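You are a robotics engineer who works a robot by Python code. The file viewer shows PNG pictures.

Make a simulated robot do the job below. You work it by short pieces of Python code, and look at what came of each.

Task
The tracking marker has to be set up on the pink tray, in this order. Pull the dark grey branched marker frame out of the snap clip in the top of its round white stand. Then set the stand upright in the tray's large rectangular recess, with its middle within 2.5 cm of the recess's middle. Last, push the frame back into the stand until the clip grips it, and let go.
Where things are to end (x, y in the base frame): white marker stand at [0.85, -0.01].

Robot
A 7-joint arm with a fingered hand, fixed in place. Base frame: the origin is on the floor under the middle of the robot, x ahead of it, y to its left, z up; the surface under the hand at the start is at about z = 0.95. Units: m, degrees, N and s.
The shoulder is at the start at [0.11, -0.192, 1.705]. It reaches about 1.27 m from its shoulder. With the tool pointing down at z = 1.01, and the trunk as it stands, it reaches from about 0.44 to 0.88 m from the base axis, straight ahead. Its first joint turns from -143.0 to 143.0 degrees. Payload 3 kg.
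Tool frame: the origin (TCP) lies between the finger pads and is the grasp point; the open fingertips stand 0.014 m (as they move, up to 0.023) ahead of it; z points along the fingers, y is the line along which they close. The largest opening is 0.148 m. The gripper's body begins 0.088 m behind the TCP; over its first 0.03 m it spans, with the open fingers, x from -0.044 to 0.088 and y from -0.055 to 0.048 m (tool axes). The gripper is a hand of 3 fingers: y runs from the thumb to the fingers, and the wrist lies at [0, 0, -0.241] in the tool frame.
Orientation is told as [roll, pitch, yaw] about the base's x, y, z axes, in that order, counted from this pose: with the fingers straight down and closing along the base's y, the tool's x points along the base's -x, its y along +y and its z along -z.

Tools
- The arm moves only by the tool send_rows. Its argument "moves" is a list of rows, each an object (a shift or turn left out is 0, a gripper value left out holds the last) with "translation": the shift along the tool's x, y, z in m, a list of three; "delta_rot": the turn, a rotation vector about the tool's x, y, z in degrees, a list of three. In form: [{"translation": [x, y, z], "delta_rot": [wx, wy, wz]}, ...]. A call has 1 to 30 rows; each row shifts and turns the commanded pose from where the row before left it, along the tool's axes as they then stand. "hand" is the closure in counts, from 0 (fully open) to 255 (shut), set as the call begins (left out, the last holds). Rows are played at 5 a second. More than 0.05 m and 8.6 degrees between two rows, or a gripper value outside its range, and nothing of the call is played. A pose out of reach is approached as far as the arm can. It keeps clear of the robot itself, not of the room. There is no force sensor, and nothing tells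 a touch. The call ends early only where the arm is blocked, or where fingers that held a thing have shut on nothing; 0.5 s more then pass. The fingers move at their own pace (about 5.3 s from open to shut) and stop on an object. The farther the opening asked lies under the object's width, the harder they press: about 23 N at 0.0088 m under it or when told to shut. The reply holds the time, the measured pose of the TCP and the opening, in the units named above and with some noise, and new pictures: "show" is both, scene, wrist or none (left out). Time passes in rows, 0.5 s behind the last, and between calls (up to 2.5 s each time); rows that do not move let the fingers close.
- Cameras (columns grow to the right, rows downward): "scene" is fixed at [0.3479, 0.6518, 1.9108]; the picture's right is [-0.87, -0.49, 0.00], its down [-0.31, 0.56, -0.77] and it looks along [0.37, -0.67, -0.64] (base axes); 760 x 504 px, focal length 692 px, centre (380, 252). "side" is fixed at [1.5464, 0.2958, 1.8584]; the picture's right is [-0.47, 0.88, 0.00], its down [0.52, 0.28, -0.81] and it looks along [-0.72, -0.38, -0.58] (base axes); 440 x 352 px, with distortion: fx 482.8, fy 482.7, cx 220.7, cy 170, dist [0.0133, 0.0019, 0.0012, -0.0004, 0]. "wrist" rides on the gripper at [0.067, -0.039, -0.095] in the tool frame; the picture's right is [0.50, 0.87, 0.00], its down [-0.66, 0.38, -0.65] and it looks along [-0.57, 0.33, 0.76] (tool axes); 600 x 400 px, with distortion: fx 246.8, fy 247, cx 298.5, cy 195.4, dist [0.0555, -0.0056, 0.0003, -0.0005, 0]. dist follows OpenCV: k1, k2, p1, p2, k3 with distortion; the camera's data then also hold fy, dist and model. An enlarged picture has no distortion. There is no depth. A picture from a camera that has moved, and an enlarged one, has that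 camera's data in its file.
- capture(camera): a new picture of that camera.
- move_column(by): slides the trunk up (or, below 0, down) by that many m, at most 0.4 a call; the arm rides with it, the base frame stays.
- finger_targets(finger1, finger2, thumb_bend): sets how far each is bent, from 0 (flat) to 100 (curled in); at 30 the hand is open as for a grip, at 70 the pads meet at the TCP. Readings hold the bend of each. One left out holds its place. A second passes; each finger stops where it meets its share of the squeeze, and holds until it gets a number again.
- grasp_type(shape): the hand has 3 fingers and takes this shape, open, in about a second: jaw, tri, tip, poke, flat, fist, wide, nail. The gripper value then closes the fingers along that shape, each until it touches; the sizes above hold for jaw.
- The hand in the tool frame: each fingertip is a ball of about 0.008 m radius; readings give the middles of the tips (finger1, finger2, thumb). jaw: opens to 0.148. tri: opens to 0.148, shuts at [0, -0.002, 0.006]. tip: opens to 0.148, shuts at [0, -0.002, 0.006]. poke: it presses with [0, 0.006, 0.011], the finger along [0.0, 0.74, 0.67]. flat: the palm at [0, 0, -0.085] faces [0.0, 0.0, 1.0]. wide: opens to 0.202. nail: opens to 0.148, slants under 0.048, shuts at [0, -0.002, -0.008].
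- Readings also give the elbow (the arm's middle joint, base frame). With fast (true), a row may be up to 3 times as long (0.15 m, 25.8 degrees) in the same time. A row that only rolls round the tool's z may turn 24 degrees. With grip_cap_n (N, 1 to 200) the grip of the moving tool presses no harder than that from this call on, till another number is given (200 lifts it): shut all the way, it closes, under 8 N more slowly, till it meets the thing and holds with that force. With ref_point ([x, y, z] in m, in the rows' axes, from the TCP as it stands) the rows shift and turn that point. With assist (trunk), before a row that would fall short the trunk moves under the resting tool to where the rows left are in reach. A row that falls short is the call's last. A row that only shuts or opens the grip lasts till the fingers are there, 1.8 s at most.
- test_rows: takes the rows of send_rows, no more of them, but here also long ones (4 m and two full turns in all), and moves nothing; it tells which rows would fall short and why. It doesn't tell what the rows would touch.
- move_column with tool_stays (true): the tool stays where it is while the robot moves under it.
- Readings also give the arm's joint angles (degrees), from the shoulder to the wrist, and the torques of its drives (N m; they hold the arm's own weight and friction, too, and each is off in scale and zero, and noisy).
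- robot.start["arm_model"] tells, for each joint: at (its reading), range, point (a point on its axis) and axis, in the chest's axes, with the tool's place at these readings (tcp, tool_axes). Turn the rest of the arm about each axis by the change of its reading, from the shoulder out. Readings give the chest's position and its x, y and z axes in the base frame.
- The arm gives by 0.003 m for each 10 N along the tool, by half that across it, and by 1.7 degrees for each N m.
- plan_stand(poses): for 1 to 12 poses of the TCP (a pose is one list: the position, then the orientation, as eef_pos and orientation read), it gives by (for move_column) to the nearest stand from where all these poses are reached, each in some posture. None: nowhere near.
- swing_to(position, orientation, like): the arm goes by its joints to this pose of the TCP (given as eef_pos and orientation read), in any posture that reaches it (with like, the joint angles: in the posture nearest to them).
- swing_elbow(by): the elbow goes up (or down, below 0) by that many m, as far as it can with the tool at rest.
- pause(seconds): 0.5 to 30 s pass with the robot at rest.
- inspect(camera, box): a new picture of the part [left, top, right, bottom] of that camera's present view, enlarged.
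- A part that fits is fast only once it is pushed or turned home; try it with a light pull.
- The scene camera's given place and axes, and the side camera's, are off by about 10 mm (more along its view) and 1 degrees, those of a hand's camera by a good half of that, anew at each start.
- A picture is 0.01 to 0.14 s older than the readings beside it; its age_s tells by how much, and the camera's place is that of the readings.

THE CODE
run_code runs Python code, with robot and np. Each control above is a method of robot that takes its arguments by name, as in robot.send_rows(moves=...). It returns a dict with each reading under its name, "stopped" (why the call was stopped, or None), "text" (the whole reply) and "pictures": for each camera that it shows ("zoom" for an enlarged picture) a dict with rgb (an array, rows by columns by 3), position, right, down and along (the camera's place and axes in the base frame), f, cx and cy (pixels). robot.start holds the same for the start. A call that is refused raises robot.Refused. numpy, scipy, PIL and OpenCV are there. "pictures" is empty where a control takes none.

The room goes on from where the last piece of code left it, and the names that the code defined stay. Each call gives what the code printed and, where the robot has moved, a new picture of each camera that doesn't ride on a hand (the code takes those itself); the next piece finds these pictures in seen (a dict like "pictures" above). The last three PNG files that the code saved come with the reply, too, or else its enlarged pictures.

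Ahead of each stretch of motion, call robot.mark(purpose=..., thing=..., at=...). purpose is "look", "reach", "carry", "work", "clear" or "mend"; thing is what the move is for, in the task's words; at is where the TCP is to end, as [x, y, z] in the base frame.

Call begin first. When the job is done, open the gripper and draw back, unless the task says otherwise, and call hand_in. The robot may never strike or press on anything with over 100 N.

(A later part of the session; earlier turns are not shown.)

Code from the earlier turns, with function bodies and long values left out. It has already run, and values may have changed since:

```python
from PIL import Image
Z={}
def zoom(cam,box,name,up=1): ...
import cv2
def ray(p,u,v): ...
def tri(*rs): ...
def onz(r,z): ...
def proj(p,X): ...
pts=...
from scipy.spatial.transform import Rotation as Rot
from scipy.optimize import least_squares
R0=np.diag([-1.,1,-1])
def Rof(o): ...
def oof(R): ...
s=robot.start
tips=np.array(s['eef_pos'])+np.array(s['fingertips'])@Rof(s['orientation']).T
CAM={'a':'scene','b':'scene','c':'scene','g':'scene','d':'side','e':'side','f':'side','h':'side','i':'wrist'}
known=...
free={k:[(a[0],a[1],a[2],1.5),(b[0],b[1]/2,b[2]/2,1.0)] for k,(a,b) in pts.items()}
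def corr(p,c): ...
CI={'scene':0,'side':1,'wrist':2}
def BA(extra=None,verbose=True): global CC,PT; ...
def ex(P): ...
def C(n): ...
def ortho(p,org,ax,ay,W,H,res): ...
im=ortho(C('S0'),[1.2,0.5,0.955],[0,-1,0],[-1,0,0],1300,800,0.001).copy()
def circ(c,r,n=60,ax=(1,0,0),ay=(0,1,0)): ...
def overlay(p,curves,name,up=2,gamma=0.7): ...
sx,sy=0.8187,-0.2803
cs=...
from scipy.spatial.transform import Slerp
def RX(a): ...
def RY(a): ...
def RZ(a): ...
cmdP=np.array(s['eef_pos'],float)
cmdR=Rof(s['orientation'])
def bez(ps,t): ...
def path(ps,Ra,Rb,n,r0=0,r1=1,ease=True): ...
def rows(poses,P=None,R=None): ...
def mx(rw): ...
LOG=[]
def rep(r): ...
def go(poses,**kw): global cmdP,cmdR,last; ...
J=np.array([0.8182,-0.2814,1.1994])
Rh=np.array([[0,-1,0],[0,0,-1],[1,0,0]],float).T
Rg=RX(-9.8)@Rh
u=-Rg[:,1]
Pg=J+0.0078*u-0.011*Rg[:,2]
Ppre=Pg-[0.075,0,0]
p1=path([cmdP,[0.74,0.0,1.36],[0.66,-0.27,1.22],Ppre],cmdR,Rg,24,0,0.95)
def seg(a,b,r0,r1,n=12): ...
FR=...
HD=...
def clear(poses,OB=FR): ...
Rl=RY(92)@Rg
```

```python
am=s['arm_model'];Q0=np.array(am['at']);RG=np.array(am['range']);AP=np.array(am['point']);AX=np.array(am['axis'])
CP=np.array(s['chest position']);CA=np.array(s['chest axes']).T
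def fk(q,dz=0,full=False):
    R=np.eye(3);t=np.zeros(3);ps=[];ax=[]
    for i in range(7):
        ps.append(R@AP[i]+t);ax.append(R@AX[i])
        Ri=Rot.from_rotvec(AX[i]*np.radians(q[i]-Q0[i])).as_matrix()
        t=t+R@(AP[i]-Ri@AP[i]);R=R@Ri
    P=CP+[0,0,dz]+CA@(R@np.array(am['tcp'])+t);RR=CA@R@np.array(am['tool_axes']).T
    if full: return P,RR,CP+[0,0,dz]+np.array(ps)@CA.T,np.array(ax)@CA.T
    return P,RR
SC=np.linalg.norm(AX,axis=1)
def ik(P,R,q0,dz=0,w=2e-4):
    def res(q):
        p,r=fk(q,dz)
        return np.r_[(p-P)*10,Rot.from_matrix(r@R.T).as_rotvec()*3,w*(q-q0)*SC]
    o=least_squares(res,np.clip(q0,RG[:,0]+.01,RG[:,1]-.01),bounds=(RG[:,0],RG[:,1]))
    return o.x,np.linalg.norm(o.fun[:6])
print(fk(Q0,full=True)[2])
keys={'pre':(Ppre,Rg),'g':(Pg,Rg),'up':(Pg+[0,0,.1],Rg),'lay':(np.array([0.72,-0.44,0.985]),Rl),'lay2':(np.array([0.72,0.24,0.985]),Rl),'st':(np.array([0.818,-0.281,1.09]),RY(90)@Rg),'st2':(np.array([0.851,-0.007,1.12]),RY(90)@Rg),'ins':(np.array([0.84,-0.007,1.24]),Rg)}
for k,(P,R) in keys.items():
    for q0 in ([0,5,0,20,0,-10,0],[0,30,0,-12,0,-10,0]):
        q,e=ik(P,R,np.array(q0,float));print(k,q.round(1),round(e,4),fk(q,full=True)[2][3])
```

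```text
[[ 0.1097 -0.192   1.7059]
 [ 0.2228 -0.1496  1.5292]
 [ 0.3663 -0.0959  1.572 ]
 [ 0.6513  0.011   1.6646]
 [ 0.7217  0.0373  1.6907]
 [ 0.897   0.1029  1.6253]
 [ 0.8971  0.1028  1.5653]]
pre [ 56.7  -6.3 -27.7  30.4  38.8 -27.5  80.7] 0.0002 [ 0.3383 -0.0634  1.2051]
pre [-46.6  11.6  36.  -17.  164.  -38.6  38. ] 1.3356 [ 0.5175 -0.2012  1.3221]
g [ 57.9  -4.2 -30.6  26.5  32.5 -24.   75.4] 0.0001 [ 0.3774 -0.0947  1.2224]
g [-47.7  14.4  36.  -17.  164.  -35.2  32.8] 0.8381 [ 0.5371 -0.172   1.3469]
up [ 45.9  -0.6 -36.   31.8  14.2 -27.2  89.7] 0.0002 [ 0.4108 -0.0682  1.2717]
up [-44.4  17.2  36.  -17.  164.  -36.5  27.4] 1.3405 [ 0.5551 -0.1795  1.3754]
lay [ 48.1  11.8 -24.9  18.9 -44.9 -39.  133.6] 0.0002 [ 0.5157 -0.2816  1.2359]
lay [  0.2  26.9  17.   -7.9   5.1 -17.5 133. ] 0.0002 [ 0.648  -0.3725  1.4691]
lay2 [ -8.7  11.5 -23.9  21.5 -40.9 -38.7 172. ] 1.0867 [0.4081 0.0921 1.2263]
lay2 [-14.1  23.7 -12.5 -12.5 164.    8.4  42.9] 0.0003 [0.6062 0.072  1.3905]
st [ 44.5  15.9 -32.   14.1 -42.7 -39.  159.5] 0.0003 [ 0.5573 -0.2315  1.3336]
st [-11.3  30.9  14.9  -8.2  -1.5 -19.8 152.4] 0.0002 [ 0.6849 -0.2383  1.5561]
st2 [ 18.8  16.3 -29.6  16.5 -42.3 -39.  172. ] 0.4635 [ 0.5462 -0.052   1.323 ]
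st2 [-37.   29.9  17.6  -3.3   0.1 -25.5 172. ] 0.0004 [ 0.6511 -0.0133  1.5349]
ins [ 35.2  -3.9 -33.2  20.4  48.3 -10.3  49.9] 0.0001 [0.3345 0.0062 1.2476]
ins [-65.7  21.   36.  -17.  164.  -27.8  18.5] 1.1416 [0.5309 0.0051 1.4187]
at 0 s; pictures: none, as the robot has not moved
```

```python
Ls=0.0796
def fk(q,dz=0,full=False):
    # local: x along the arm
    p=AP[0].copy();R=RZ(-q[0])@RY(90);ps=[p.copy()]
    def adv(l):
        nonlocal p
        p=p+R[:,0]*l;ps.append(p.copy())
    adv(0.0845)
    for i in range(3): R=R@ry(-q[1]);adv(Ls)
    for i in range(2): R=R@rz(-q[2]);adv(Ls)
    for i in range(4): R=R@ry(-q[3]);adv(Ls)
    R=R@rx(q[4]);adv(0.068)
    for i in range(3): R=R@ry(-q[5]);adv(Ls if i<2 else 0.2406)
    R=R@rx(q[6])
    RR=CA@R@TT;P=CP+[0,0,dz]+CA@p
    if full: return P,RR,CP+[0,0,dz]+np.array(ps)@CA.T
    return P,RR
def rx(a): c,n=np.cos(np.radians(a)),np.sin(np.radians(a));return np.array([[1,0,0],[0,c,-n],[0,n,c]])
def ry(a): c,n=np.cos(np.radians(a)),np.sin(np.radians(a));return np.array([[c,0,n],[0,1,0],[-n,0,c]])
def rz(a): c,n=np.cos(np.radians(a)),np.sin(np.radians(a));return np.array([[c,-n,0],[n,c,0],[0,0,1]])
RX,RY,RZ=rx,ry,rz
TT=np.eye(3);P_,R_=fk(Q0);TT=np.round(R_.T@Rof(s['orientation']));print(R_.T@Rof(s['orientation']))
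print(fk(Q0,full=True)[2],s['eef_pos'],s['elbow'])
for dz in (0,-0.2):
  print('dz',dz)
  for k,(P,R) in keys.items():
    for q0 in ([0,5,0,20,0,-10,0],[0,30,0,-12,0,-10,0]):
        q,e=ik(P,R,np.array(q0,float),dz);print(k,q.round(1),round(e,4),fk(q,dz,full=True)[2][9])
```

```text
[[ 0.0013  0.0016  1.    ]
 [ 1.      0.0005 -0.0013]
 [-0.0005  1.     -0.0016]]
[[ 0.1097 -0.192   1.7059]
 [ 0.1095 -0.1919  1.6214]
 [ 0.1523 -0.1758  1.5562]
 [ 0.2224 -0.1495  1.5294]
 [ 0.2943 -0.1226  1.5506]
 [ 0.3661 -0.0957  1.5719]
 [ 0.438  -0.0688  1.5931]
 [ 0.5095 -0.042   1.6155]
 [ 0.5807 -0.0154  1.6392]
 [ 0.6515  0.0111  1.6639]
 [ 0.722   0.0375  1.6899]
 [ 0.7822  0.0601  1.7121]
 [ 0.8534  0.0867  1.6884]
 [ 0.8975  0.1033  1.6242]
 [ 0.8972  0.1032  1.3836]] [0.9002, 0.1013, 1.3812] [0.6552, 0.0089, 1.6613]
dz 0
pre [ 27.2  -5.1 -28.   32.3  31.7 -19.8  89.2] 0.0002 [ 0.28   -0.078   1.1752]
pre [-50.1  19.   36.  -17.  164.  -36.5  23. ] 1.6568 [ 0.4678 -0.2384  1.2493]
g [ 32.9  -2.5 -29.1  28.5  28.4 -17.8  86.6] 0.0001 [ 0.3379 -0.0923  1.186 ]
g [-49.7  22.2  36.  -17.  164.  -33.   15.9] 1.2676 [ 0.4991 -0.2035  1.2804]
up [ 22.6  -0.3 -35.8  32.6   8.9 -20.7  92.7] 0.0002 [ 0.3635 -0.0738  1.2614]
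up [-46.1  24.8  36.  -17.  163.  -34.4  11.1] 1.8385 [ 0.5216 -0.2033  1.3099]
lay [ 36.9  11.8 -14.9  19.7 -27.7 -39.  139. ] 0.0002 [ 0.5069 -0.3057  1.2446]
lay [-24.1  32.2  33.8 -10.6  -9.5 -17.2 133. ] 0.0002 [ 0.5896 -0.3284  1.4635]
lay2 [  4.    8.3 -31.3  18.  -48.7 -32.8 172. ] 1.1649 [0.3986 0.0666 1.2781]
lay2 [-75.1  28.5  29.9  -6.7  14.2 -19.9 172. ] 0.6284 [0.5108 0.1199 1.4282]
st [ 37.   15.6 -25.8  15.8 -37.1 -39.  156.7] 0.0003 [ 0.5657 -0.2203  1.342 ]
st [-38.2  35.3  33.8  -8.7 -16.7 -20.8 149.5] 0.0003 [ 0.6199 -0.206   1.5331]
st2 [ 11.5  16.4 -22.4  17.  -32.5 -39.  172. ] 0.4252 [ 0.5566 -0.0563  1.3486]
st2 [-50.2  33.7  26.   -6.6  -9.3 -23.6 172. ] 0.0003 [ 0.6216 -0.0143  1.5364]
ins [  7.5  -0.8 -36.   24.3  19.   -4.8  79.3] 0.0004 [0.2986 0.0493 1.2408]
ins [-64.6  28.8  36.  -17.  164.  -26.8  -1.6] 1.3444 [ 0.5243 -0.0293  1.3648]
dz -0.2
pre [ 19.2   0.8   7.1  37.   24.6 -18.2 171.5] 0.2949 [ 0.2971 -0.3033  0.9798]
pre [ -7.3  32.3  36.  -17.   92.9 -35.2   9.8] 2.7054 [ 0.5015 -0.4491  1.2178]
g [ 12.5   3.9 -36.   36.3  -7.3 -23.6 102.8] 0.0002 [ 0.3909 -0.0681  1.1187]
g [-14.3  33.8  36.  -17.  103.  -31.1   9.6] 2.2867 [ 0.5399 -0.3974  1.2417]
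up [ 14.2   7.2   1.9  37.   16.  -26.3 170.8] 0.0059 [ 0.4193 -0.283   1.0633]
up [-10.4  37.   36.  -17.   94.6 -30.2  12.3] 2.6028 [ 0.5416 -0.423   1.2954]
lay [ 49.9  12.  -36.   20.8 -69.8 -39.  126.7] 0.495 [ 0.5212 -0.2397  1.18  ]
lay [-29.   37.   36.   -5.3 -23.4 -27.8 134. ] 0.4226 [ 0.596  -0.3165  1.3798]
lay2 [ -4.4  12.6 -35.2  21.5 -62.  -39.  172. ] 1.0314 [0.3994 0.1095 1.1861]
lay2 [-84.   32.8  36.   -1.5  -2.  -29.4 172. ] 0.6768 [0.4937 0.127  1.344 ]
st [ 61.   27.  -36.    7.8  -8.4 -39.  172. ] 0.3633 [ 0.5747 -0.3304  1.3277]
st [-46.5  28.9  36.    6.7   2.8 -39.  145.9] 0.1237 [ 0.5977 -0.1752  1.3493]
st2 [ 24.7  18.4 -36.   16.4 -48.6 -39.  172. ] 0.943 [ 0.54   -0.0507  1.2535]
st2 [-60.   37.   30.5  -0.4 -18.5 -32.7 168.2] 0.0002 [0.5897 0.0023 1.4397]
ins [-12.7   6.4 -36.   31.3 -40.2 -11.7 129.4] 0.0004 [0.3278 0.0799 1.1394]
ins [-60.9  35.5  36.  -17.  164.  -26.7 -18.5] 2.0835 [ 0.5594 -0.0113  1.2705]
at 0 s; pictures: none, as the robot has not moved
```

```python
def null(P,R,dz=0,q0=[0,5,0,20,0,-10,90]):
    for j3 in (-36,-24,-12,0,12,24,36):
        q=np.array(q0,float);q[2]=j3
        def res(q):
            p,r=fk(q,dz);return np.r_[(p-P)*10,Rot.from_matrix(r@R.T).as_rotvec()*3,(q[2]-j3)*.1]
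        o=least_squares(res,q);print('  ',o.x.round(1),round(o.cost,4),fk(o.x,dz,True)[2][:13,2].min().round(2))
for k,(P,R) in {'pre':keys['pre'],'g':keys['g'],'lay':(np.array([0.68,-0.43,0.987]),Rl),'st':keys['st'],'st2':keys['st2'],'ins':keys['ins']}.items():
    print(k);null(P,R)
```

```text
pre
   [ 29.6  -5.7 -36.   32.2  25.9 -22.1  77.3] 0.0 1.21
   [ 25.9  -4.8 -24.   32.3  33.9 -18.5  95.3] 0.0 1.16
   [ 21.4  -4.1 -12.   32.3  37.2 -14.5 115.5] 0.0 1.11
   [ 16.4  -3.7   0.   32.2  32.3 -10.6 141.9] 0.0 1.1
   [ 11.   -3.8  12.   32.1  13.4  -8.  181.5] 0.0 1.12
   [  5.4  -4.3  24.   31.8 -14.   -8.4 229.6] 0.0 1.16
   [ -0.4  -5.3  36.   31.3 151.6  11.3  85.7] 0.0 1.21
g
   [ 38.   -3.8 -36.   27.9  23.4 -19.5  75.4] 0.0 1.21
   [ 29.3  -1.8 -24.   28.8  31.2 -16.4  95.2] 0.0 1.16
   [ 21.2  -0.7 -12.   29.2  33.6 -12.9 117.1] 0.0 1.12
   [ 13.2  -0.3  -0.   29.2  28.1  -9.7 145.2] 0.0 1.11
   [  4.9  -0.5  12.   29.   10.1  -7.6 184.9] 0.0 1.12
   [ -3.9  -1.4  24.   28.3 -14.6  -8.  231.7] 0.0 1.16
   [-14.   -3.5  36.   27.1 -27.5 -10.6 268.6] 0.0 1.21
lay
   [ 64.4   7.2 -36.   15.9 -65.8 -34.4 130.9] 0.0 1.29
   [-180.4  -37.2  -24.    20.6  142.4   -9.7  159. ] 0.0 1.31
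   [ 31.6   9.7 -12.   23.4 -26.1 -41.3 136.2] 0.0 1.21
   [ 22.1   9.8  -0.   24.2  -0.9 -42.6 147.5] 0.0 1.19
   [ 12.7   9.7  12.   23.4  24.5 -41.4 159. ] 0.0 1.21
   [ -0.2   9.2  24.   21.   45.7 -38.4 165.5] 0.0 1.24
   [-19.9   7.2  36.   16.   64.5 -34.5 164.9] 0.0 1.29
st
   [ 59.1  17.8 -36.    7.6 -35.8 -34.8 168.9] 0.0 1.37
   [ 34.2  15.6 -24.   16.5 -35.4 -39.5 156.1] 0.0 1.32
   [ 19.1  15.6 -12.   19.5 -20.  -41.9 157.1] 0.0 1.29
   [  7.2  15.6   0.   20.4  -0.  -42.8 163. ] 0.0 1.28
   [ -4.8  15.6  12.   19.5  20.  -41.9 169. ] 0.0 1.29
   [-19.9  15.6  24.   16.5  35.4 -39.5 170. ] 0.0 1.32
   [-44.8  17.8  36.    7.6  35.8 -34.8 157.2] 0.0 1.37
st2
   [ 39.1  25.8 -35.1   1.8 -12.9 -30.  200.2] 0.0302 1.43
   [ 18.7  20.9 -24.   10.2 -21.5 -36.7 188.3] 0.0 1.38
   [  0.5  19.4 -12.   15.  -14.4 -39.9 183.2] 0.0 1.34
   [-14.   19.2   0.   16.2  -0.1 -40.7 184.2] 0.0 1.33
   [-28.5  19.4  12.   15.   14.3 -39.9 185.2] 0.0 1.34
   [-46.8  20.9  24.   10.2  21.3 -36.7 180. ] 0.0 1.38
   [-67.1  25.8  35.1   1.8  12.8 -30.  168.1] 0.0303 1.43
ins
   [  7.5  -0.8 -36.   24.3  18.9  -4.8  79.4] 0.0 1.24
   [ -4.9   1.7 -24.   26.2 -26.   -5.3 147. ] 0.0 1.18
   [-15.2   2.7 -12.   27.2 -42.2  -8.6 184.5] 0.0 1.14
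   [-24.4   2.8   0.   27.6 -43.2 -12.4 207. ] 0.0 1.13
   [-33.3   2.3  12.   27.6 -38.5 -16.  225.2] 0.0 1.14
   [-42.3   1.   24.   27.  -30.1 -19.1 242.4] 0.0 1.18
   [-52.4  -1.3  36.   25.8 -18.4 -21.6 259.9] 0.0 1.24
at 0 s; pictures: none, as the robot has not moved
```

```python
Rg=rx(-9.8)@Rh@rz(120)
print(Rg@np.array(s['fingertips']).T)
Rl=ry(92)@Rg
qp,e=ik(Ppre,Rg,np.array([21,-4,-12,32,37,-14,-5.]));print(qp,e)
for t in np.linspace(0,1,9):
    P,R=fk(Q0+(qp-Q0)*t);print(P,R[:,2],clear([(P,R)]))
for ctrl,r1 in (([[0.90,0.06,1.27],[0.68,-0.02,1.21],[0.68,-0.28,1.207]],0.7),([[0.88,0.06,1.27],[0.68,-0.05,1.21],[0.68,-0.28,1.207]],0.85)):
    p1=path([cmdP]+ctrl+[Ppre],cmdR,Rg,24,0,r1)
    print(mx(rows(p1)),min(clear(p1)))
    print(robot.test_rows(moves=rows(p1+[(Pg,Rg),(Pg+[0,0,0.1],Rg),(np.array([0.72,-0.43,1.15]),ry(45)@Rg),(np.array([0.68,-0.43,1.03]),Rl),(np.array([0.68,-0.43,0.987]),Rl)]))['text'])
```

```text
[[ 0.0061  0.0063  0.0062]
 [ 0.0628  0.0143 -0.0769]
 [-0.0526  0.0806 -0.0281]]
[  9.9288  -3.8198  14.2538  32.0457   8.2358  -7.8392 -49.4346] 6.251169778168347e-05
[0.8972 0.1032 1.3836] [-0.0013 -0.0002 -1.    ] [0.248]
[0.9832 0.0339 1.3001] [ 0.1908  0.0641 -0.9795] [0.209]
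[ 1.0387 -0.0631  1.2295] [ 0.3923  0.0503 -0.9185] [0.14]
[ 1.0568 -0.171   1.1778] [ 0.5767 -0.0227 -0.8167] [0.079]
[ 1.0378 -0.2688  1.1484] [ 0.7275 -0.1151 -0.6764] [-0.011]
[ 0.9882 -0.3367  1.1408] [ 0.8421 -0.182  -0.5077] [-0.069]
[ 0.9166 -0.3618  1.1506] [ 0.9254 -0.1893 -0.3283] [-0.017]
[ 0.8301 -0.3408  1.1731] [ 0.9798 -0.1246 -0.1565] [-0.024]
[ 0.7322 -0.2801  1.2071] [ 1. -0. -0.] [0.052]
(np.float64(0.03486841270594414), np.float64(7.2262427146364265)) 0.052
every row is in reach
fingertips at the last pose, as now bent (base frame): [[0.625, -0.365, 0.983], [0.758, -0.415, 0.978], [0.649, -0.505, 0.982]]
(np.float64(0.03462163382191337), np.float64(5.951023412053526)) 0.052
would fall short: row 12, 13, 14, 15, 16, 17, 18, 19, 20, 21, 22, 23, 24, 25, 26, 27, 28 (row 12: joint 3, 4 at its end (1 is at the shoulder); short by 0.005 m and 1.0 degrees; another posture of the arm reaches the last pose; with assist the robot looks for a place from which the rows are in reach)
fingertips at the last pose, as now bent (base frame): [[0.624, -0.366, 0.983], [0.758, -0.415, 0.979], [0.648, -0.506, 0.982]]
at 0 s; pictures: scene, side
```

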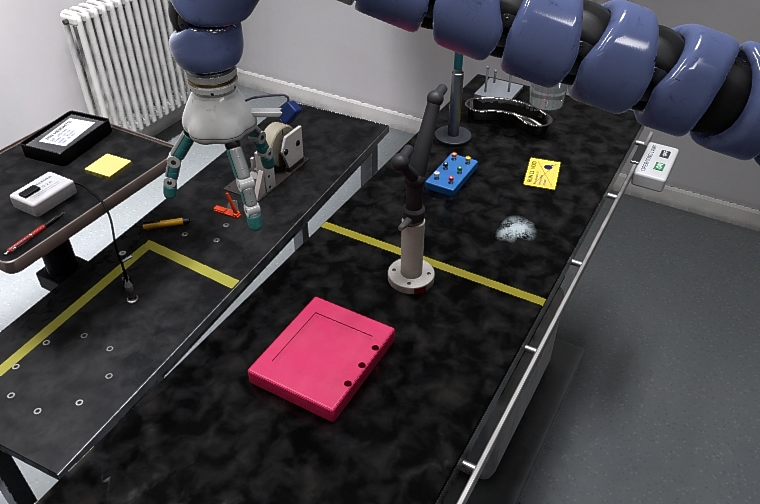

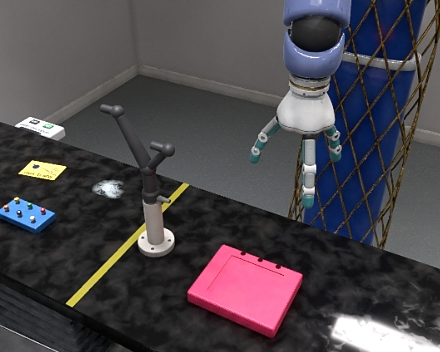

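```python
def zoomat(cam,X,name,half=42,up=None):
    base=C('S0') if cam=='scene' else C('D0')
    u_,v_=proj(base,X)[0];W,H=(760,504) if cam=='scene' else (440,352)
    hw=half*W/H
    u_=np.clip(u_,hw,W-hw);v_=np.clip(v_,half,H-half)
    CAM[name]=cam
    return zoom(cam,[int(u_-hw),int(v_-half),int(u_+hw),int(v_+half)],name,up or (1 if cam=='scene' else 2))
zoomat('scene',[sx,sy,1.115],'refS');zoomat('side',[sx,sy,1.115],'refD',29)
p1=path([cmdP,[0.90,0.07,1.24],[0.69,-0.01,1.20],[0.68,-0.28,1.207],Ppre],cmdR,Rg,26,0,0.7)
print(mx(rows(p1)),min(clear(p1)))
t=robot.test_rows(moves=rows(p1+[(Pg,Rg)]))['text'];print(t)
if t.startswith('every') and min(clear(p1))>0.04:
    robot.mark(purpose='reach',thing='dark grey branched marker frame',at=[float(a) for a in Pg])
    r=go(p1,hand=80,show='wrist')
    Z['w1']=r['pictures']['wrist'];CAM['w1']='wrist';rPre=r
    zoomat('scene',[0.78,-0.28,1.22],'s1',60);zoomat('side',[0.78,-0.28,1.22],'d1',45)
    overlay(C('w1'),[[J],[PT['ballLo']],[PT['ballHi']]]+[[np.array(r['eef_pos'])+Rof(r['orientation'])@np.array(t_)] for t_ in r['fingertips']],'w1.png')
```

```text
refS (504, 760, 3) 4143.3 185.5 467.4
refD (351, 440, 3) 2920.3 641.0 11.9
(np.float64(0.03216370045694508), np.float64(6.672061529991223)) 0.052
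every row is in reach
fingertips at the last pose, as now bent (base frame): [[0.81, -0.216, 1.155], [0.81, -0.265, 1.288], [0.81, -0.356, 1.179]]
stopped None
clock 7.4
eef_pos [0.7293, -0.2789, 1.2076]
orientation [89.4, -69.8, -89.3]
finger_gap 0.1008
bend [43.0, 43.0, 43.0]
fingertips [[0.051, 0.0283, 0.0057], [-0.0504, 0.0287, 0.0064], [0.0005, -0.0589, 0.006]]
joint angles [18.7, -4.1, -6.4, 32.6, 35.3, -12.8, -112.3]
joint torques [0.01, 8.56, -1.95, 4.3, 0.64, 0.83, 0.0]
err mm [-2.9     1.1724  0.5138] deg [-0.0013  0.2072  0.1369]
s1 (504, 760, 3) 2907.2 155.4 571.1
d1 (351, 440, 3) 1880.4 467.7 241.6
at 7 s; pictures: scene, side, s1.png, d1.png, w1.png
```

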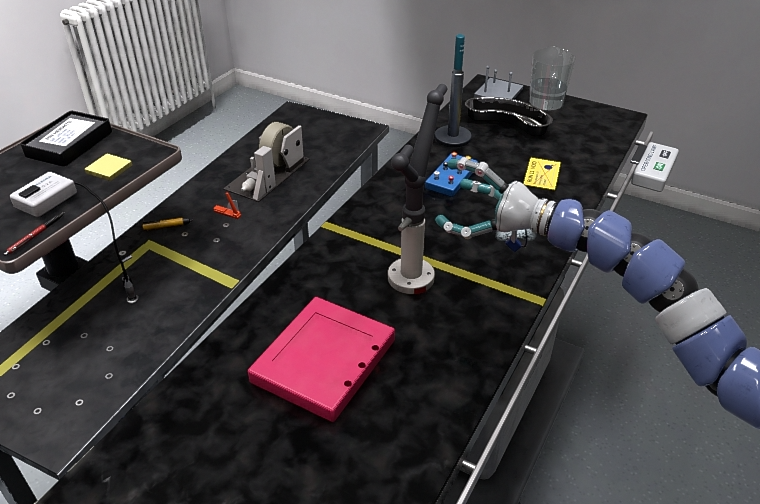

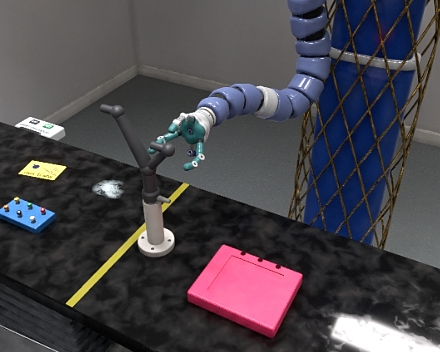

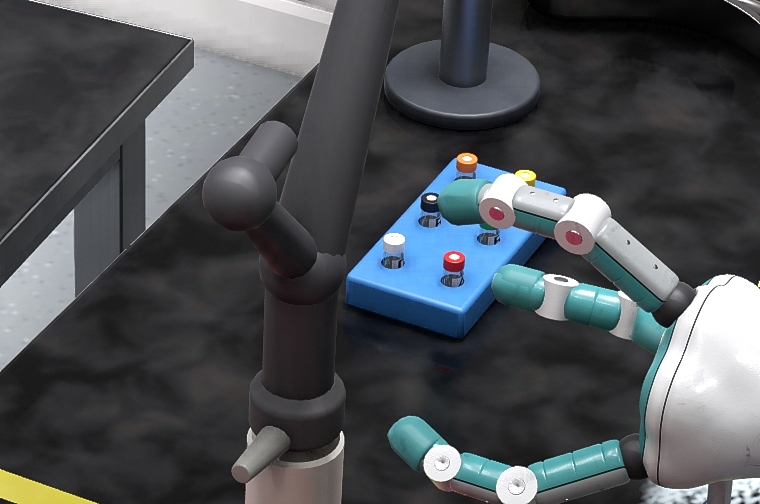

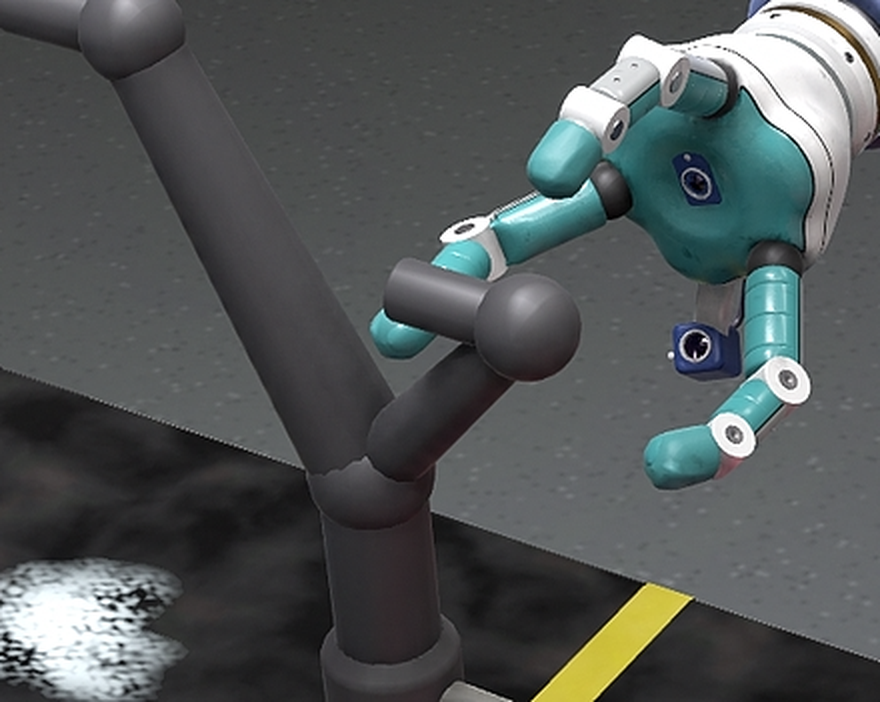

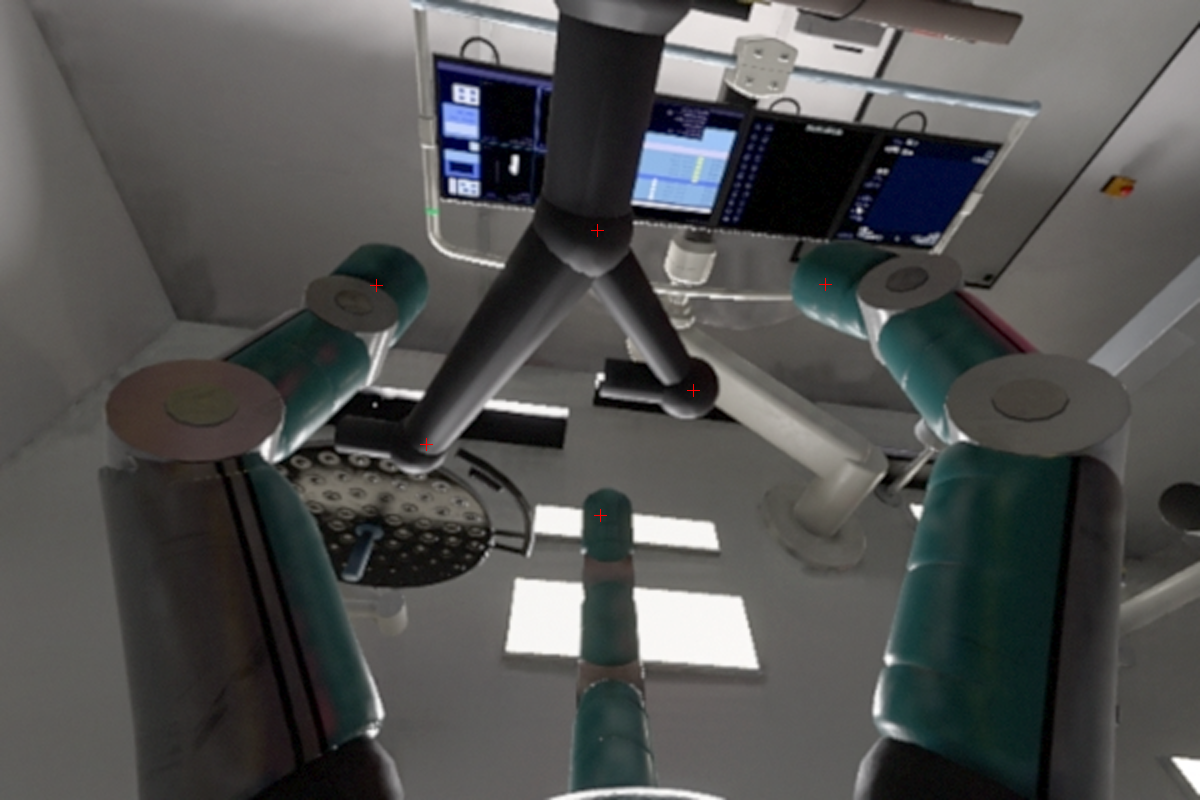

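```python
for i in range(4):
    c_=robot.capture(camera='wrist');print([k for k in c_ if k!='pictures'] if i==0 else '',c_.get('eef_pos'),c_['pictures']['wrist']['position'],c_['pictures']['wrist']['along'])
print(Z['w1']['position'],np.array(rPre['eef_pos'])+Rof(rPre['orientation'])@[0.067,-0.039,-0.095])
print(rPre['text'])
zoom('wrist',[150,60,450,280],'w2',2);CAM['w2']='wrist'
zoomat('scene',[0.72,-0.28,1.20],'s2',56,2)
zoomat('side',[0.70,-0.28,1.20],'d2',34,3)
```

```text
['stopped', 'text', 'taken'] None [ 0.6366 -0.2937  1.1314] [0.7586 0.1112 0.642 ]
 None [ 0.6366 -0.2937  1.1314] [0.7586 0.1112 0.642 ]
 None [ 0.6366 -0.2937  1.1314] [0.7586 0.1112 0.642 ]
 None [ 0.6366 -0.2937  1.1314] [0.7586 0.1112 0.642 ]
[ 0.6366 -0.2937  1.1314] [ 0.6341 -0.2926  1.1316]
clock: 7.4
eef_pos: [0.7293, -0.2789, 1.2076]
orientation: [89.4, -69.8, -89.3]
finger_gap: 0.1008
shape: jaw
bend: [43.0, 43.0, 43.0]
fingertips: [[0.051, 0.0283, 0.0057], [-0.0504, 0.0287, 0.0064], [0.0005, -0.0589, 0.006]]
joint angles: [18.7, -4.1, -6.4, 32.6, 35.3, -12.8, -112.3]
joint torques: [0.01, 8.56, -1.95, 4.3, 0.64, 0.83, 0.0]
elbow: [0.2233, -0.1819, 1.105]
joints allow a turn about the tool's z of: [330.0, -190.0]
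trunk travel left (down, up): [-0.823, 0.067]
chest position: [0.0022, -0.0022, 1.6182]
chest axes: [[1.0, 0.0, -0.0007], [0.0, 1.0, 0.0013], [0.0007, -0.0013, 1.0]]
w2 (396, 600, 3) 449.6 297.0 242.7
s2 (504, 760, 3) 3113.6 4.5 512.8
d2 (351, 440, 3) 2488.9 447.5 309.5
at 7 s; pictures: w2.png, s2.png, d2.png
```

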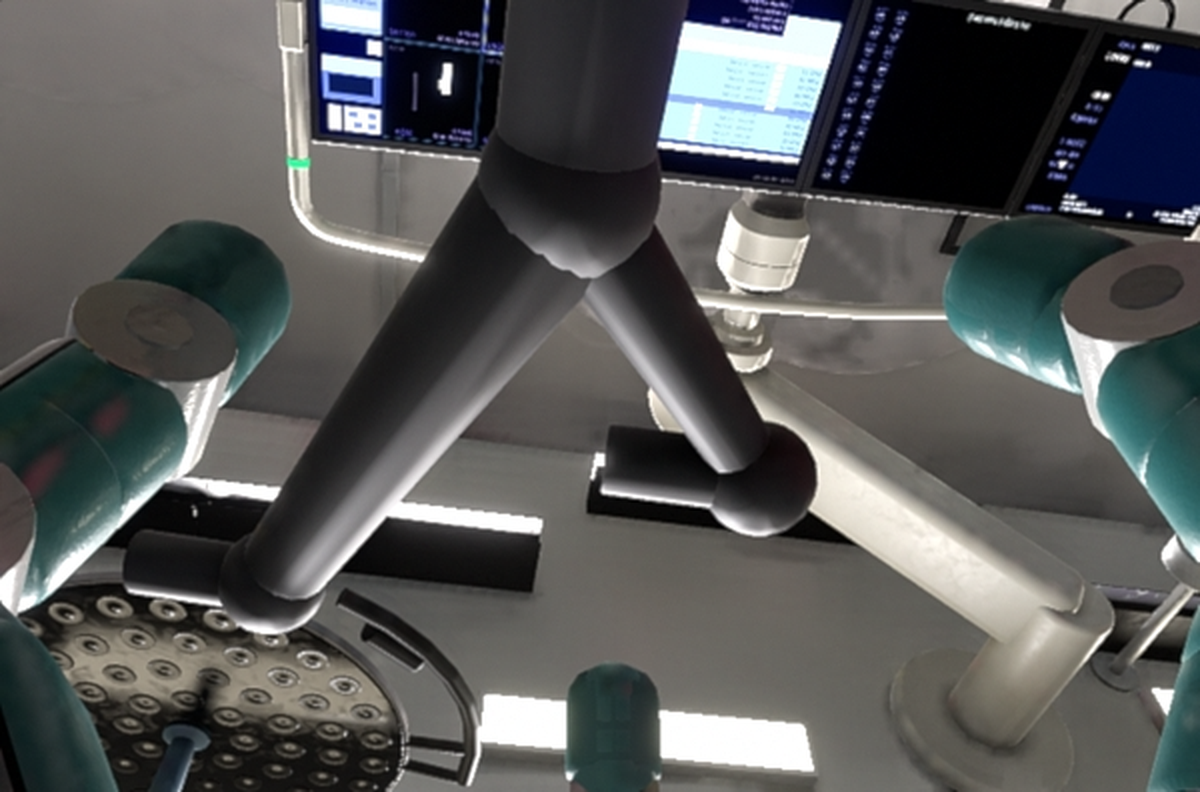

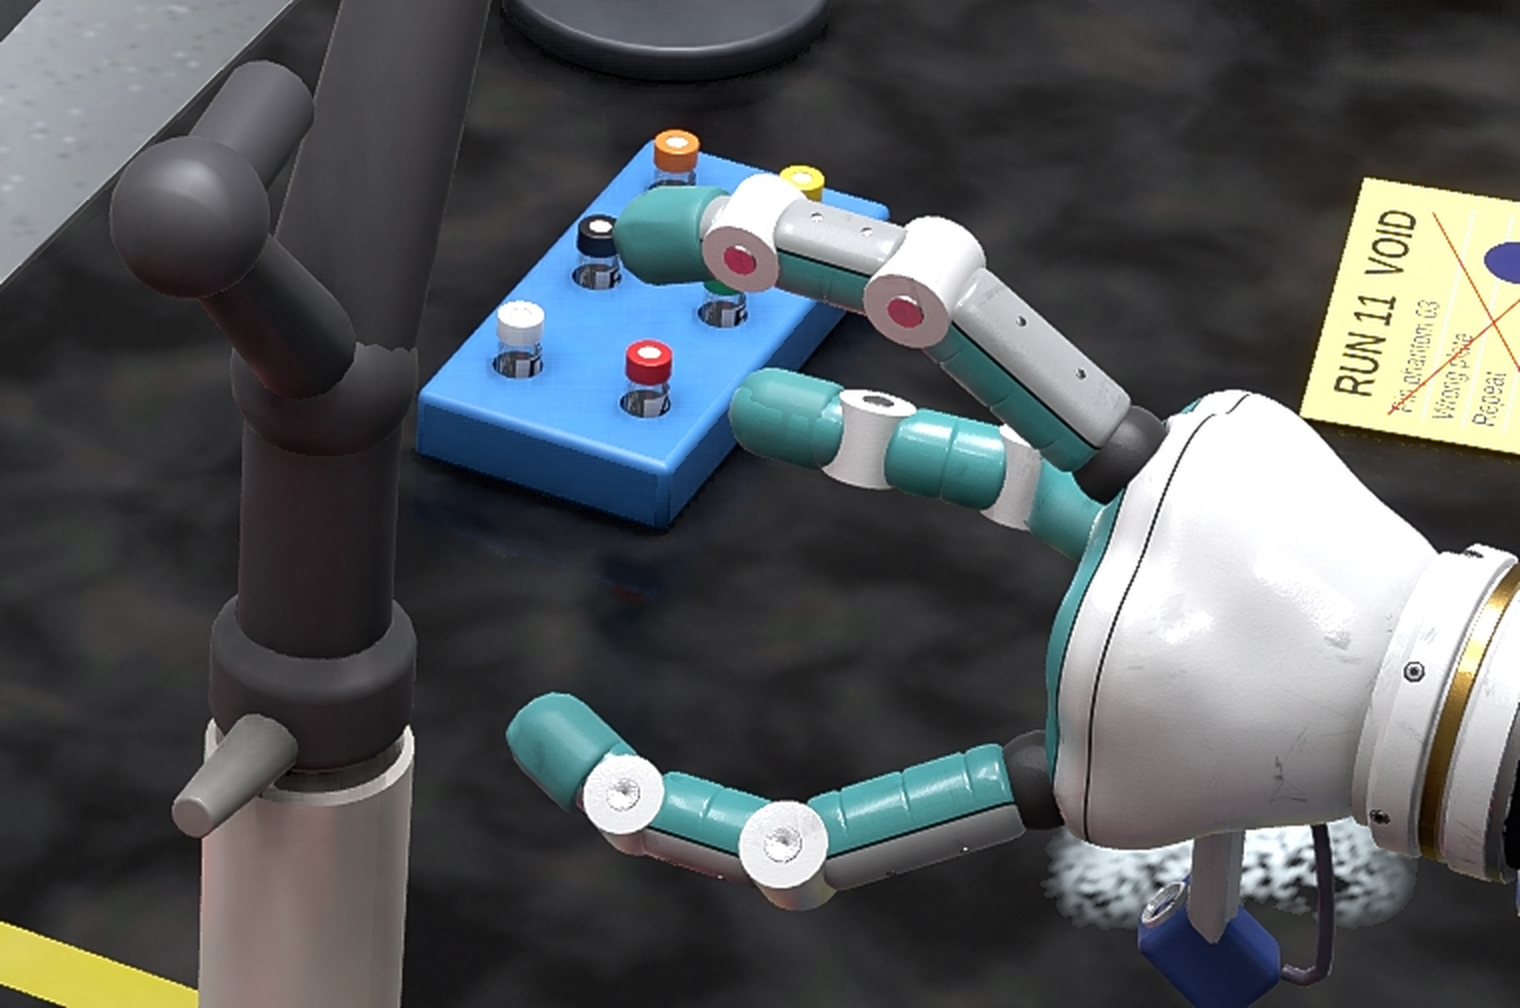

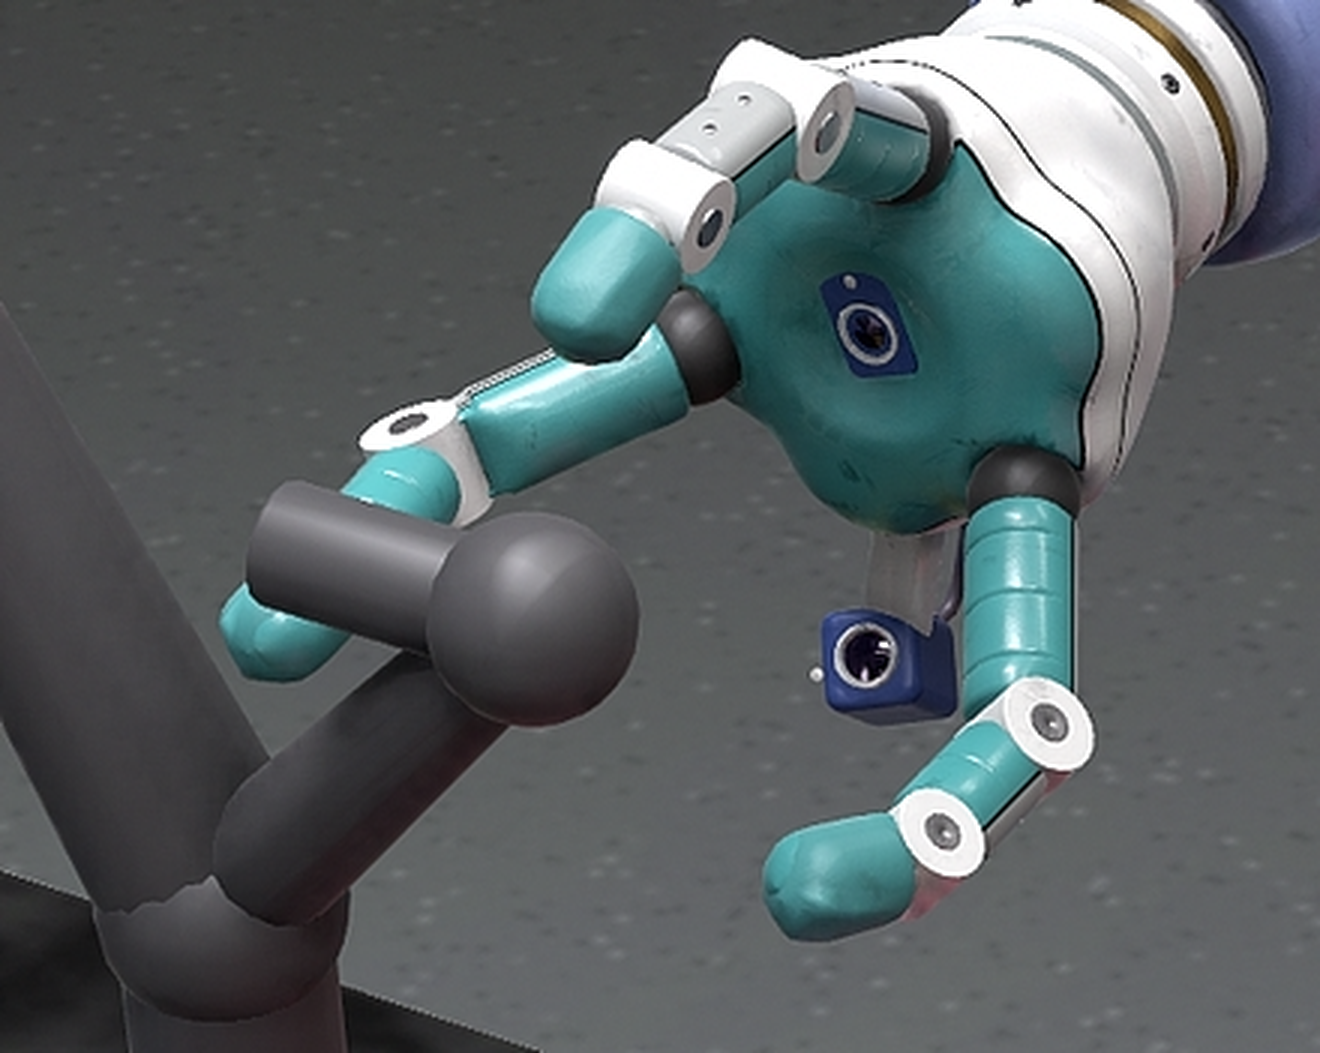

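```python
WR=np.array([[0.5,0.866,0],[-0.656*0+-0.6555,0.3785,-0.6535],[-0.566,0.3268,0.7569]]).T
WR=Rot.from_matrix(WR).as_matrix();WP=np.array([0.067,-0.039,-0.095])
HP={0:((np.array(s['eef_pos'])+[0.902,0.1003,1.3828])/2,Rof(s['orientation'])),1:((np.array(rPre['eef_pos'])+[0.7318,-0.28,1.2074])/2,Rof(rPre['orientation']))}
WH={'i':0,'w0':0,'w1':1,'w2':1};Z['w0']=s['pictures']['wrist'];CAM['w0']='wrist'
FA={1:30,2:150,3:270}
# (hand pose, finger, joint, picture, u, v, sigma)
D=[(1,2,'d','s2',740/2,262/2,1),(1,2,'m','s2',905/2,312/2,1),(1,1,'d','s2',623/2,794/2,1),(1,1,'m','s2',783/2,845/2,1),(1,3,'d','s2',878/2,402/2,1),
   (1,2,'d','d2',710/3,228/3,.8),(1,2,'m','d2',828/3,131/3,.8),(1,1,'d','d2',943/3,832/3,.8),(1,1,'m','d2',1049/3,722/3,.8),(1,3,'m','d2',408/3,425/3,.8),
   (1,3,'d','w1',353/2,302/2,2),(1,3,'m','w1',201/2,405/2,3),(1,1,'d','w1',908/2,279/2,2),(1,1,'m','w1',1030/2,400/2,3),
   (0,2,'d','g',168,264,1),(0,2,'m','g',184,179,1),(0,3,'d','g',589,140,1),(0,3,'m','g',558,74,1),(0,1,'d','g',489,383,1.5),(0,1,'m','g',458,275,1.5),
   (0,3,'d','h',71,137.5,.8),(0,3,'m','h',95.5,92.5,.8),(0,1,'d','h',348,133,.8),(0,1,'m','h',341,87.5,.8),(0,2,'d','h',230,271,1),(0,2,'m','h',231,198,1),
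   (0,3,'d','w0',124,129,2),(0,3,'m','w0',114,202,3),(0,1,'d','w0',489,127,2),(0,1,'m','w0',511,200,3)]
TP=[(0,s['fingertips'][0],'g',528,441,4),(0,s['fingertips'][1],'g',171,308,4),(0,s['fingertips'][2],'g',583,186,4),
    (0,s['fingertips'][0],'h',338,159,3),(0,s['fingertips'][1],'h',245.5,313,3),(0,s['fingertips'][2],'h',68,164,3),
    (1,rPre['fingertips'][0],'s2',545/2,732/2,4),(1,rPre['fingertips'][1],'s2',657/2,238/2,4),(1,rPre['fingertips'][2],'s2',770/2,412/2,4),
    (1,rPre['fingertips'][0],'d2',812/3,886/3,3),(1,rPre['fingertips'][1],'d2',586/3,305/3,3),(1,rPre['fingertips'][2],'d2',274/3,630/3,3)]
free['junction']=[('b',388,418,4),('s2',324/2,380/2,2),('d2',222/3,912/3,2),('w2',570/2,195/2,2)]
free['ballLo']+=[('s2',190/2,217/2,1),('d2',533/3,620/3,1),('w2',760/2,479/2,1)]
free['ballHi']+=[('w2',274/2,580/2,1.5)]
def wcam(p,P,R,c):
    q=dict(p);q['position']=P+R@WP;q['right'],q['down'],q['along']=(R@WR).T
    return corr(q,c)
def BA2(extra=None):
    global CC,PT,HPF,DP,DW
    names=list(free);hs=list(HP);nh=len(hs)
    X0=[PT[k] if k in PT else tri(*[ray(Z[n],u,v) for n,u,v,_ in free[k]])[0] for k in names]
    def un(x):
        c=x[:18].reshape(3,6);h=x[18:18+6*nh].reshape(nh,6);d=x[18+6*nh:18+10*nh].reshape(nh,4);w=x[18+10*nh:20+10*nh];P=x[20+10*nh:].reshape(-1,3)
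        H={k:(HP[k][0]+h[i,:3],Rot.from_rotvec(h[i,3:]).as_matrix()@HP[k][1]) for i,k in enumerate(hs)}
        return c,h,d,w,P,H
    def res(x):
        c,h,d,w,P,H=un(x);r=[]
        for i in range(3): r+=list(c[i]/((0.6 if i==2 else 1)*np.array([.007,.007,.012,.012,.012,.012])))
        r+=list((h/[.001,.001,.001,.003,.003,.003]).ravel());r+=list(((d-[.06,-.015,.06,-.045])/.05).ravel())
        cache={}
        def cam(n):
            if n not in cache: cache[n]=wcam(Z[n],*H[WH[n]],c[2]) if CAM[n]=='wrist' else corr(Z[n],c[CI[CAM[n]]])
            return cache[n]
        for k,f,j,n,u,v,sg in D:
            a=np.radians(FA[f]);Ph,Rh_=H[k];i=hs.index(k);jj=0 if j=='d' else 1
            X=Ph+Rh_@[d[i,2*jj]*np.cos(a),d[i,2*jj]*np.sin(a),d[i,2*jj+1]];et=Rh_@[-np.sin(a),np.cos(a),0]
            X=X+et*w[jj]*np.sign(et@(cam(n)['position']-X))
            r+=list((proj(cam(n),X)[0]-[u,v])/sg)
        for k,t,n,u,v,sg in TP: r+=list((proj(cam(n),H[k][0]+H[k][1]@np.array(t))[0]-[u,v])/sg)
        for k,X in zip(names,P):
            for n,u,v,sg in free[k]: r+=list((proj(cam(n),X)[0]-[u,v])/sg)
        if extra: r+=list(extra(dict(zip(names,P))))
        return np.array(r)
    o=least_squares(res,np.r_[CC.ravel(),np.zeros(6*nh),np.tile([.06,-.015,.06,-.045],nh),.01,.01,np.ravel(X0)],x_scale=0.01)
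    CC,h,DP,DW,P,HPF=un(o.x);PT=dict(zip(names,P))
    print('cost',o.cost*2,len(o.fun)-len(o.x),np.abs(o.fun).max());print(CC[:,:3],np.degrees(CC[:,3:]));print(h[:,:3],np.degrees(h[:,3:]),DP,DW)
    for k in names: print(k,PT[k])
    return o
o=BA2(ex);print(HPF[1][0],cmdP,Rot.from_matrix(HPF[1][1]@cmdR.T).as_rotvec(degrees=True))
```

```text
cost 120.11405778141918 117 5.932240706795724
[[-0.0082  0.0093 -0.0147]
 [ 0.0022 -0.0009  0.0009]
 [-0.0033 -0.0044 -0.0087]] [[ 0.0693 -0.351  -0.2238]
 [-0.1407 -0.2055  0.0241]
 [ 0.1237 -0.0713  0.4208]]
[[-0.0006 -0.0007 -0.0003]
 [ 0.0006  0.0005  0.0004]] [[ 0.0145  0.095  -0.1418]
 [ 0.0994 -0.0493  0.1058]] [[ 0.0784 -0.0158  0.0664 -0.0478]
 [ 0.0665 -0.0148  0.0671 -0.0487]] [0.0077 0.0088]
ballHi [ 0.8167 -0.3577  1.3314]
ballLo [ 0.8162 -0.227   1.2693]
junction [ 0.8161 -0.2881  1.198 ]
pegtip [ 0.8165 -0.2344  1.1193]
hole1 [ 0.8507 -0.2761  0.9709]
hole2 [ 0.8047 -0.2545  0.9709]
rec1 [ 0.913  -0.0804  0.9866]
rec2 [ 0.7883 -0.0806  0.9866]
rec3 [0.788  0.0578 0.9866]
rec4 [0.9124 0.0583 0.9866]
th1 [ 0.7706 -0.0581  0.9866]
th2 [ 0.7704 -0.0116  0.9866]
th3 [0.7706 0.0354 0.9866]
[ 0.7311 -0.279   1.2079] [ 0.7322 -0.2801  1.2071] [0.0979 0.1578 0.2429]
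at 7 s; pictures: none, as the robot has not moved
```

```python
lab=['prior']*(18+10*len(HP))+sum([[str(d[:4])]*2 for d in D],[])+sum([[str((t[0],t[2],t[3]))]*2 for t in TP],[])+sum([[k+ob[0]]*2 for k in free for ob in free[k]],[])
for i in np.argsort(-np.abs(o.fun))[:6]: print(lab[i] if i<len(lab) else 'ex',o.fun[i].round(1))
J=np.array([0.8163,-0.2876,1.198]);sx,sy=J[:2]
def sph(p,c,r):
    d=np.array(c)-p['position'];d/=np.linalg.norm(d);a=np.cross(d,[0,0,1]);a/=np.linalg.norm(a);return circ(c,r,60,a,np.cross(d,a))
def cone(p,a,b,ra,rb):
    a,b=np.array(a),np.array(b);n=np.cross(b-a,a-p['position']);n/=np.linalg.norm(n)
    return [np.array([a+n*ra,b+n*rb]),np.array([a-n*ra,b-n*rb])]
fHi=PT['ballHi']-J;fLo=PT['ballLo']-J;fPeg=PT['pegtip']-J
def fmodel(p,J,R=np.eye(3)):
    T=lambda v:J+R@np.array(v)
    return [sph(p,J,.019),sph(p,T(fHi),.015),sph(p,T(fLo),.015),[T(fPeg)]]+cone(p,J,T(fHi),.0175,.011)+cone(p,J,T(fLo),.012,.008)+cone(p,J,T([0,0,-.06]),.0165,.0165)+[circ(T([0,0,z]),.0218,60,R[:,0],R[:,1]) for z in (-.068,-.083)]
for n,up in (('s2',2),('d2',3),('w2',2)):
    p=C(n) if n!='w2' else wcam(Z[n],*HPF[1],CC[2])
    overlay(p,fmodel(p,J)+[circ([sx,sy,1.104],.0222)],n+'.png',up)
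print(fHi,fLo,fPeg)
```

```text
(1, 3, 'd', 'w1') -5.9
(1, 3, 'm', 'w1') 3.2
(1, 3, 'd', 'w1') -3.1
junctionw2 -1.9
(1, 3, 'd', 's2') -1.7
(1, 1, 'd', 'w1') 1.5
[ 0.0004 -0.0701  0.1334] [-0.0001  0.0606  0.0713] [ 0.0002  0.0532 -0.0787]
at 7 s; pictures: s2.png, d2.png, w2.png
```

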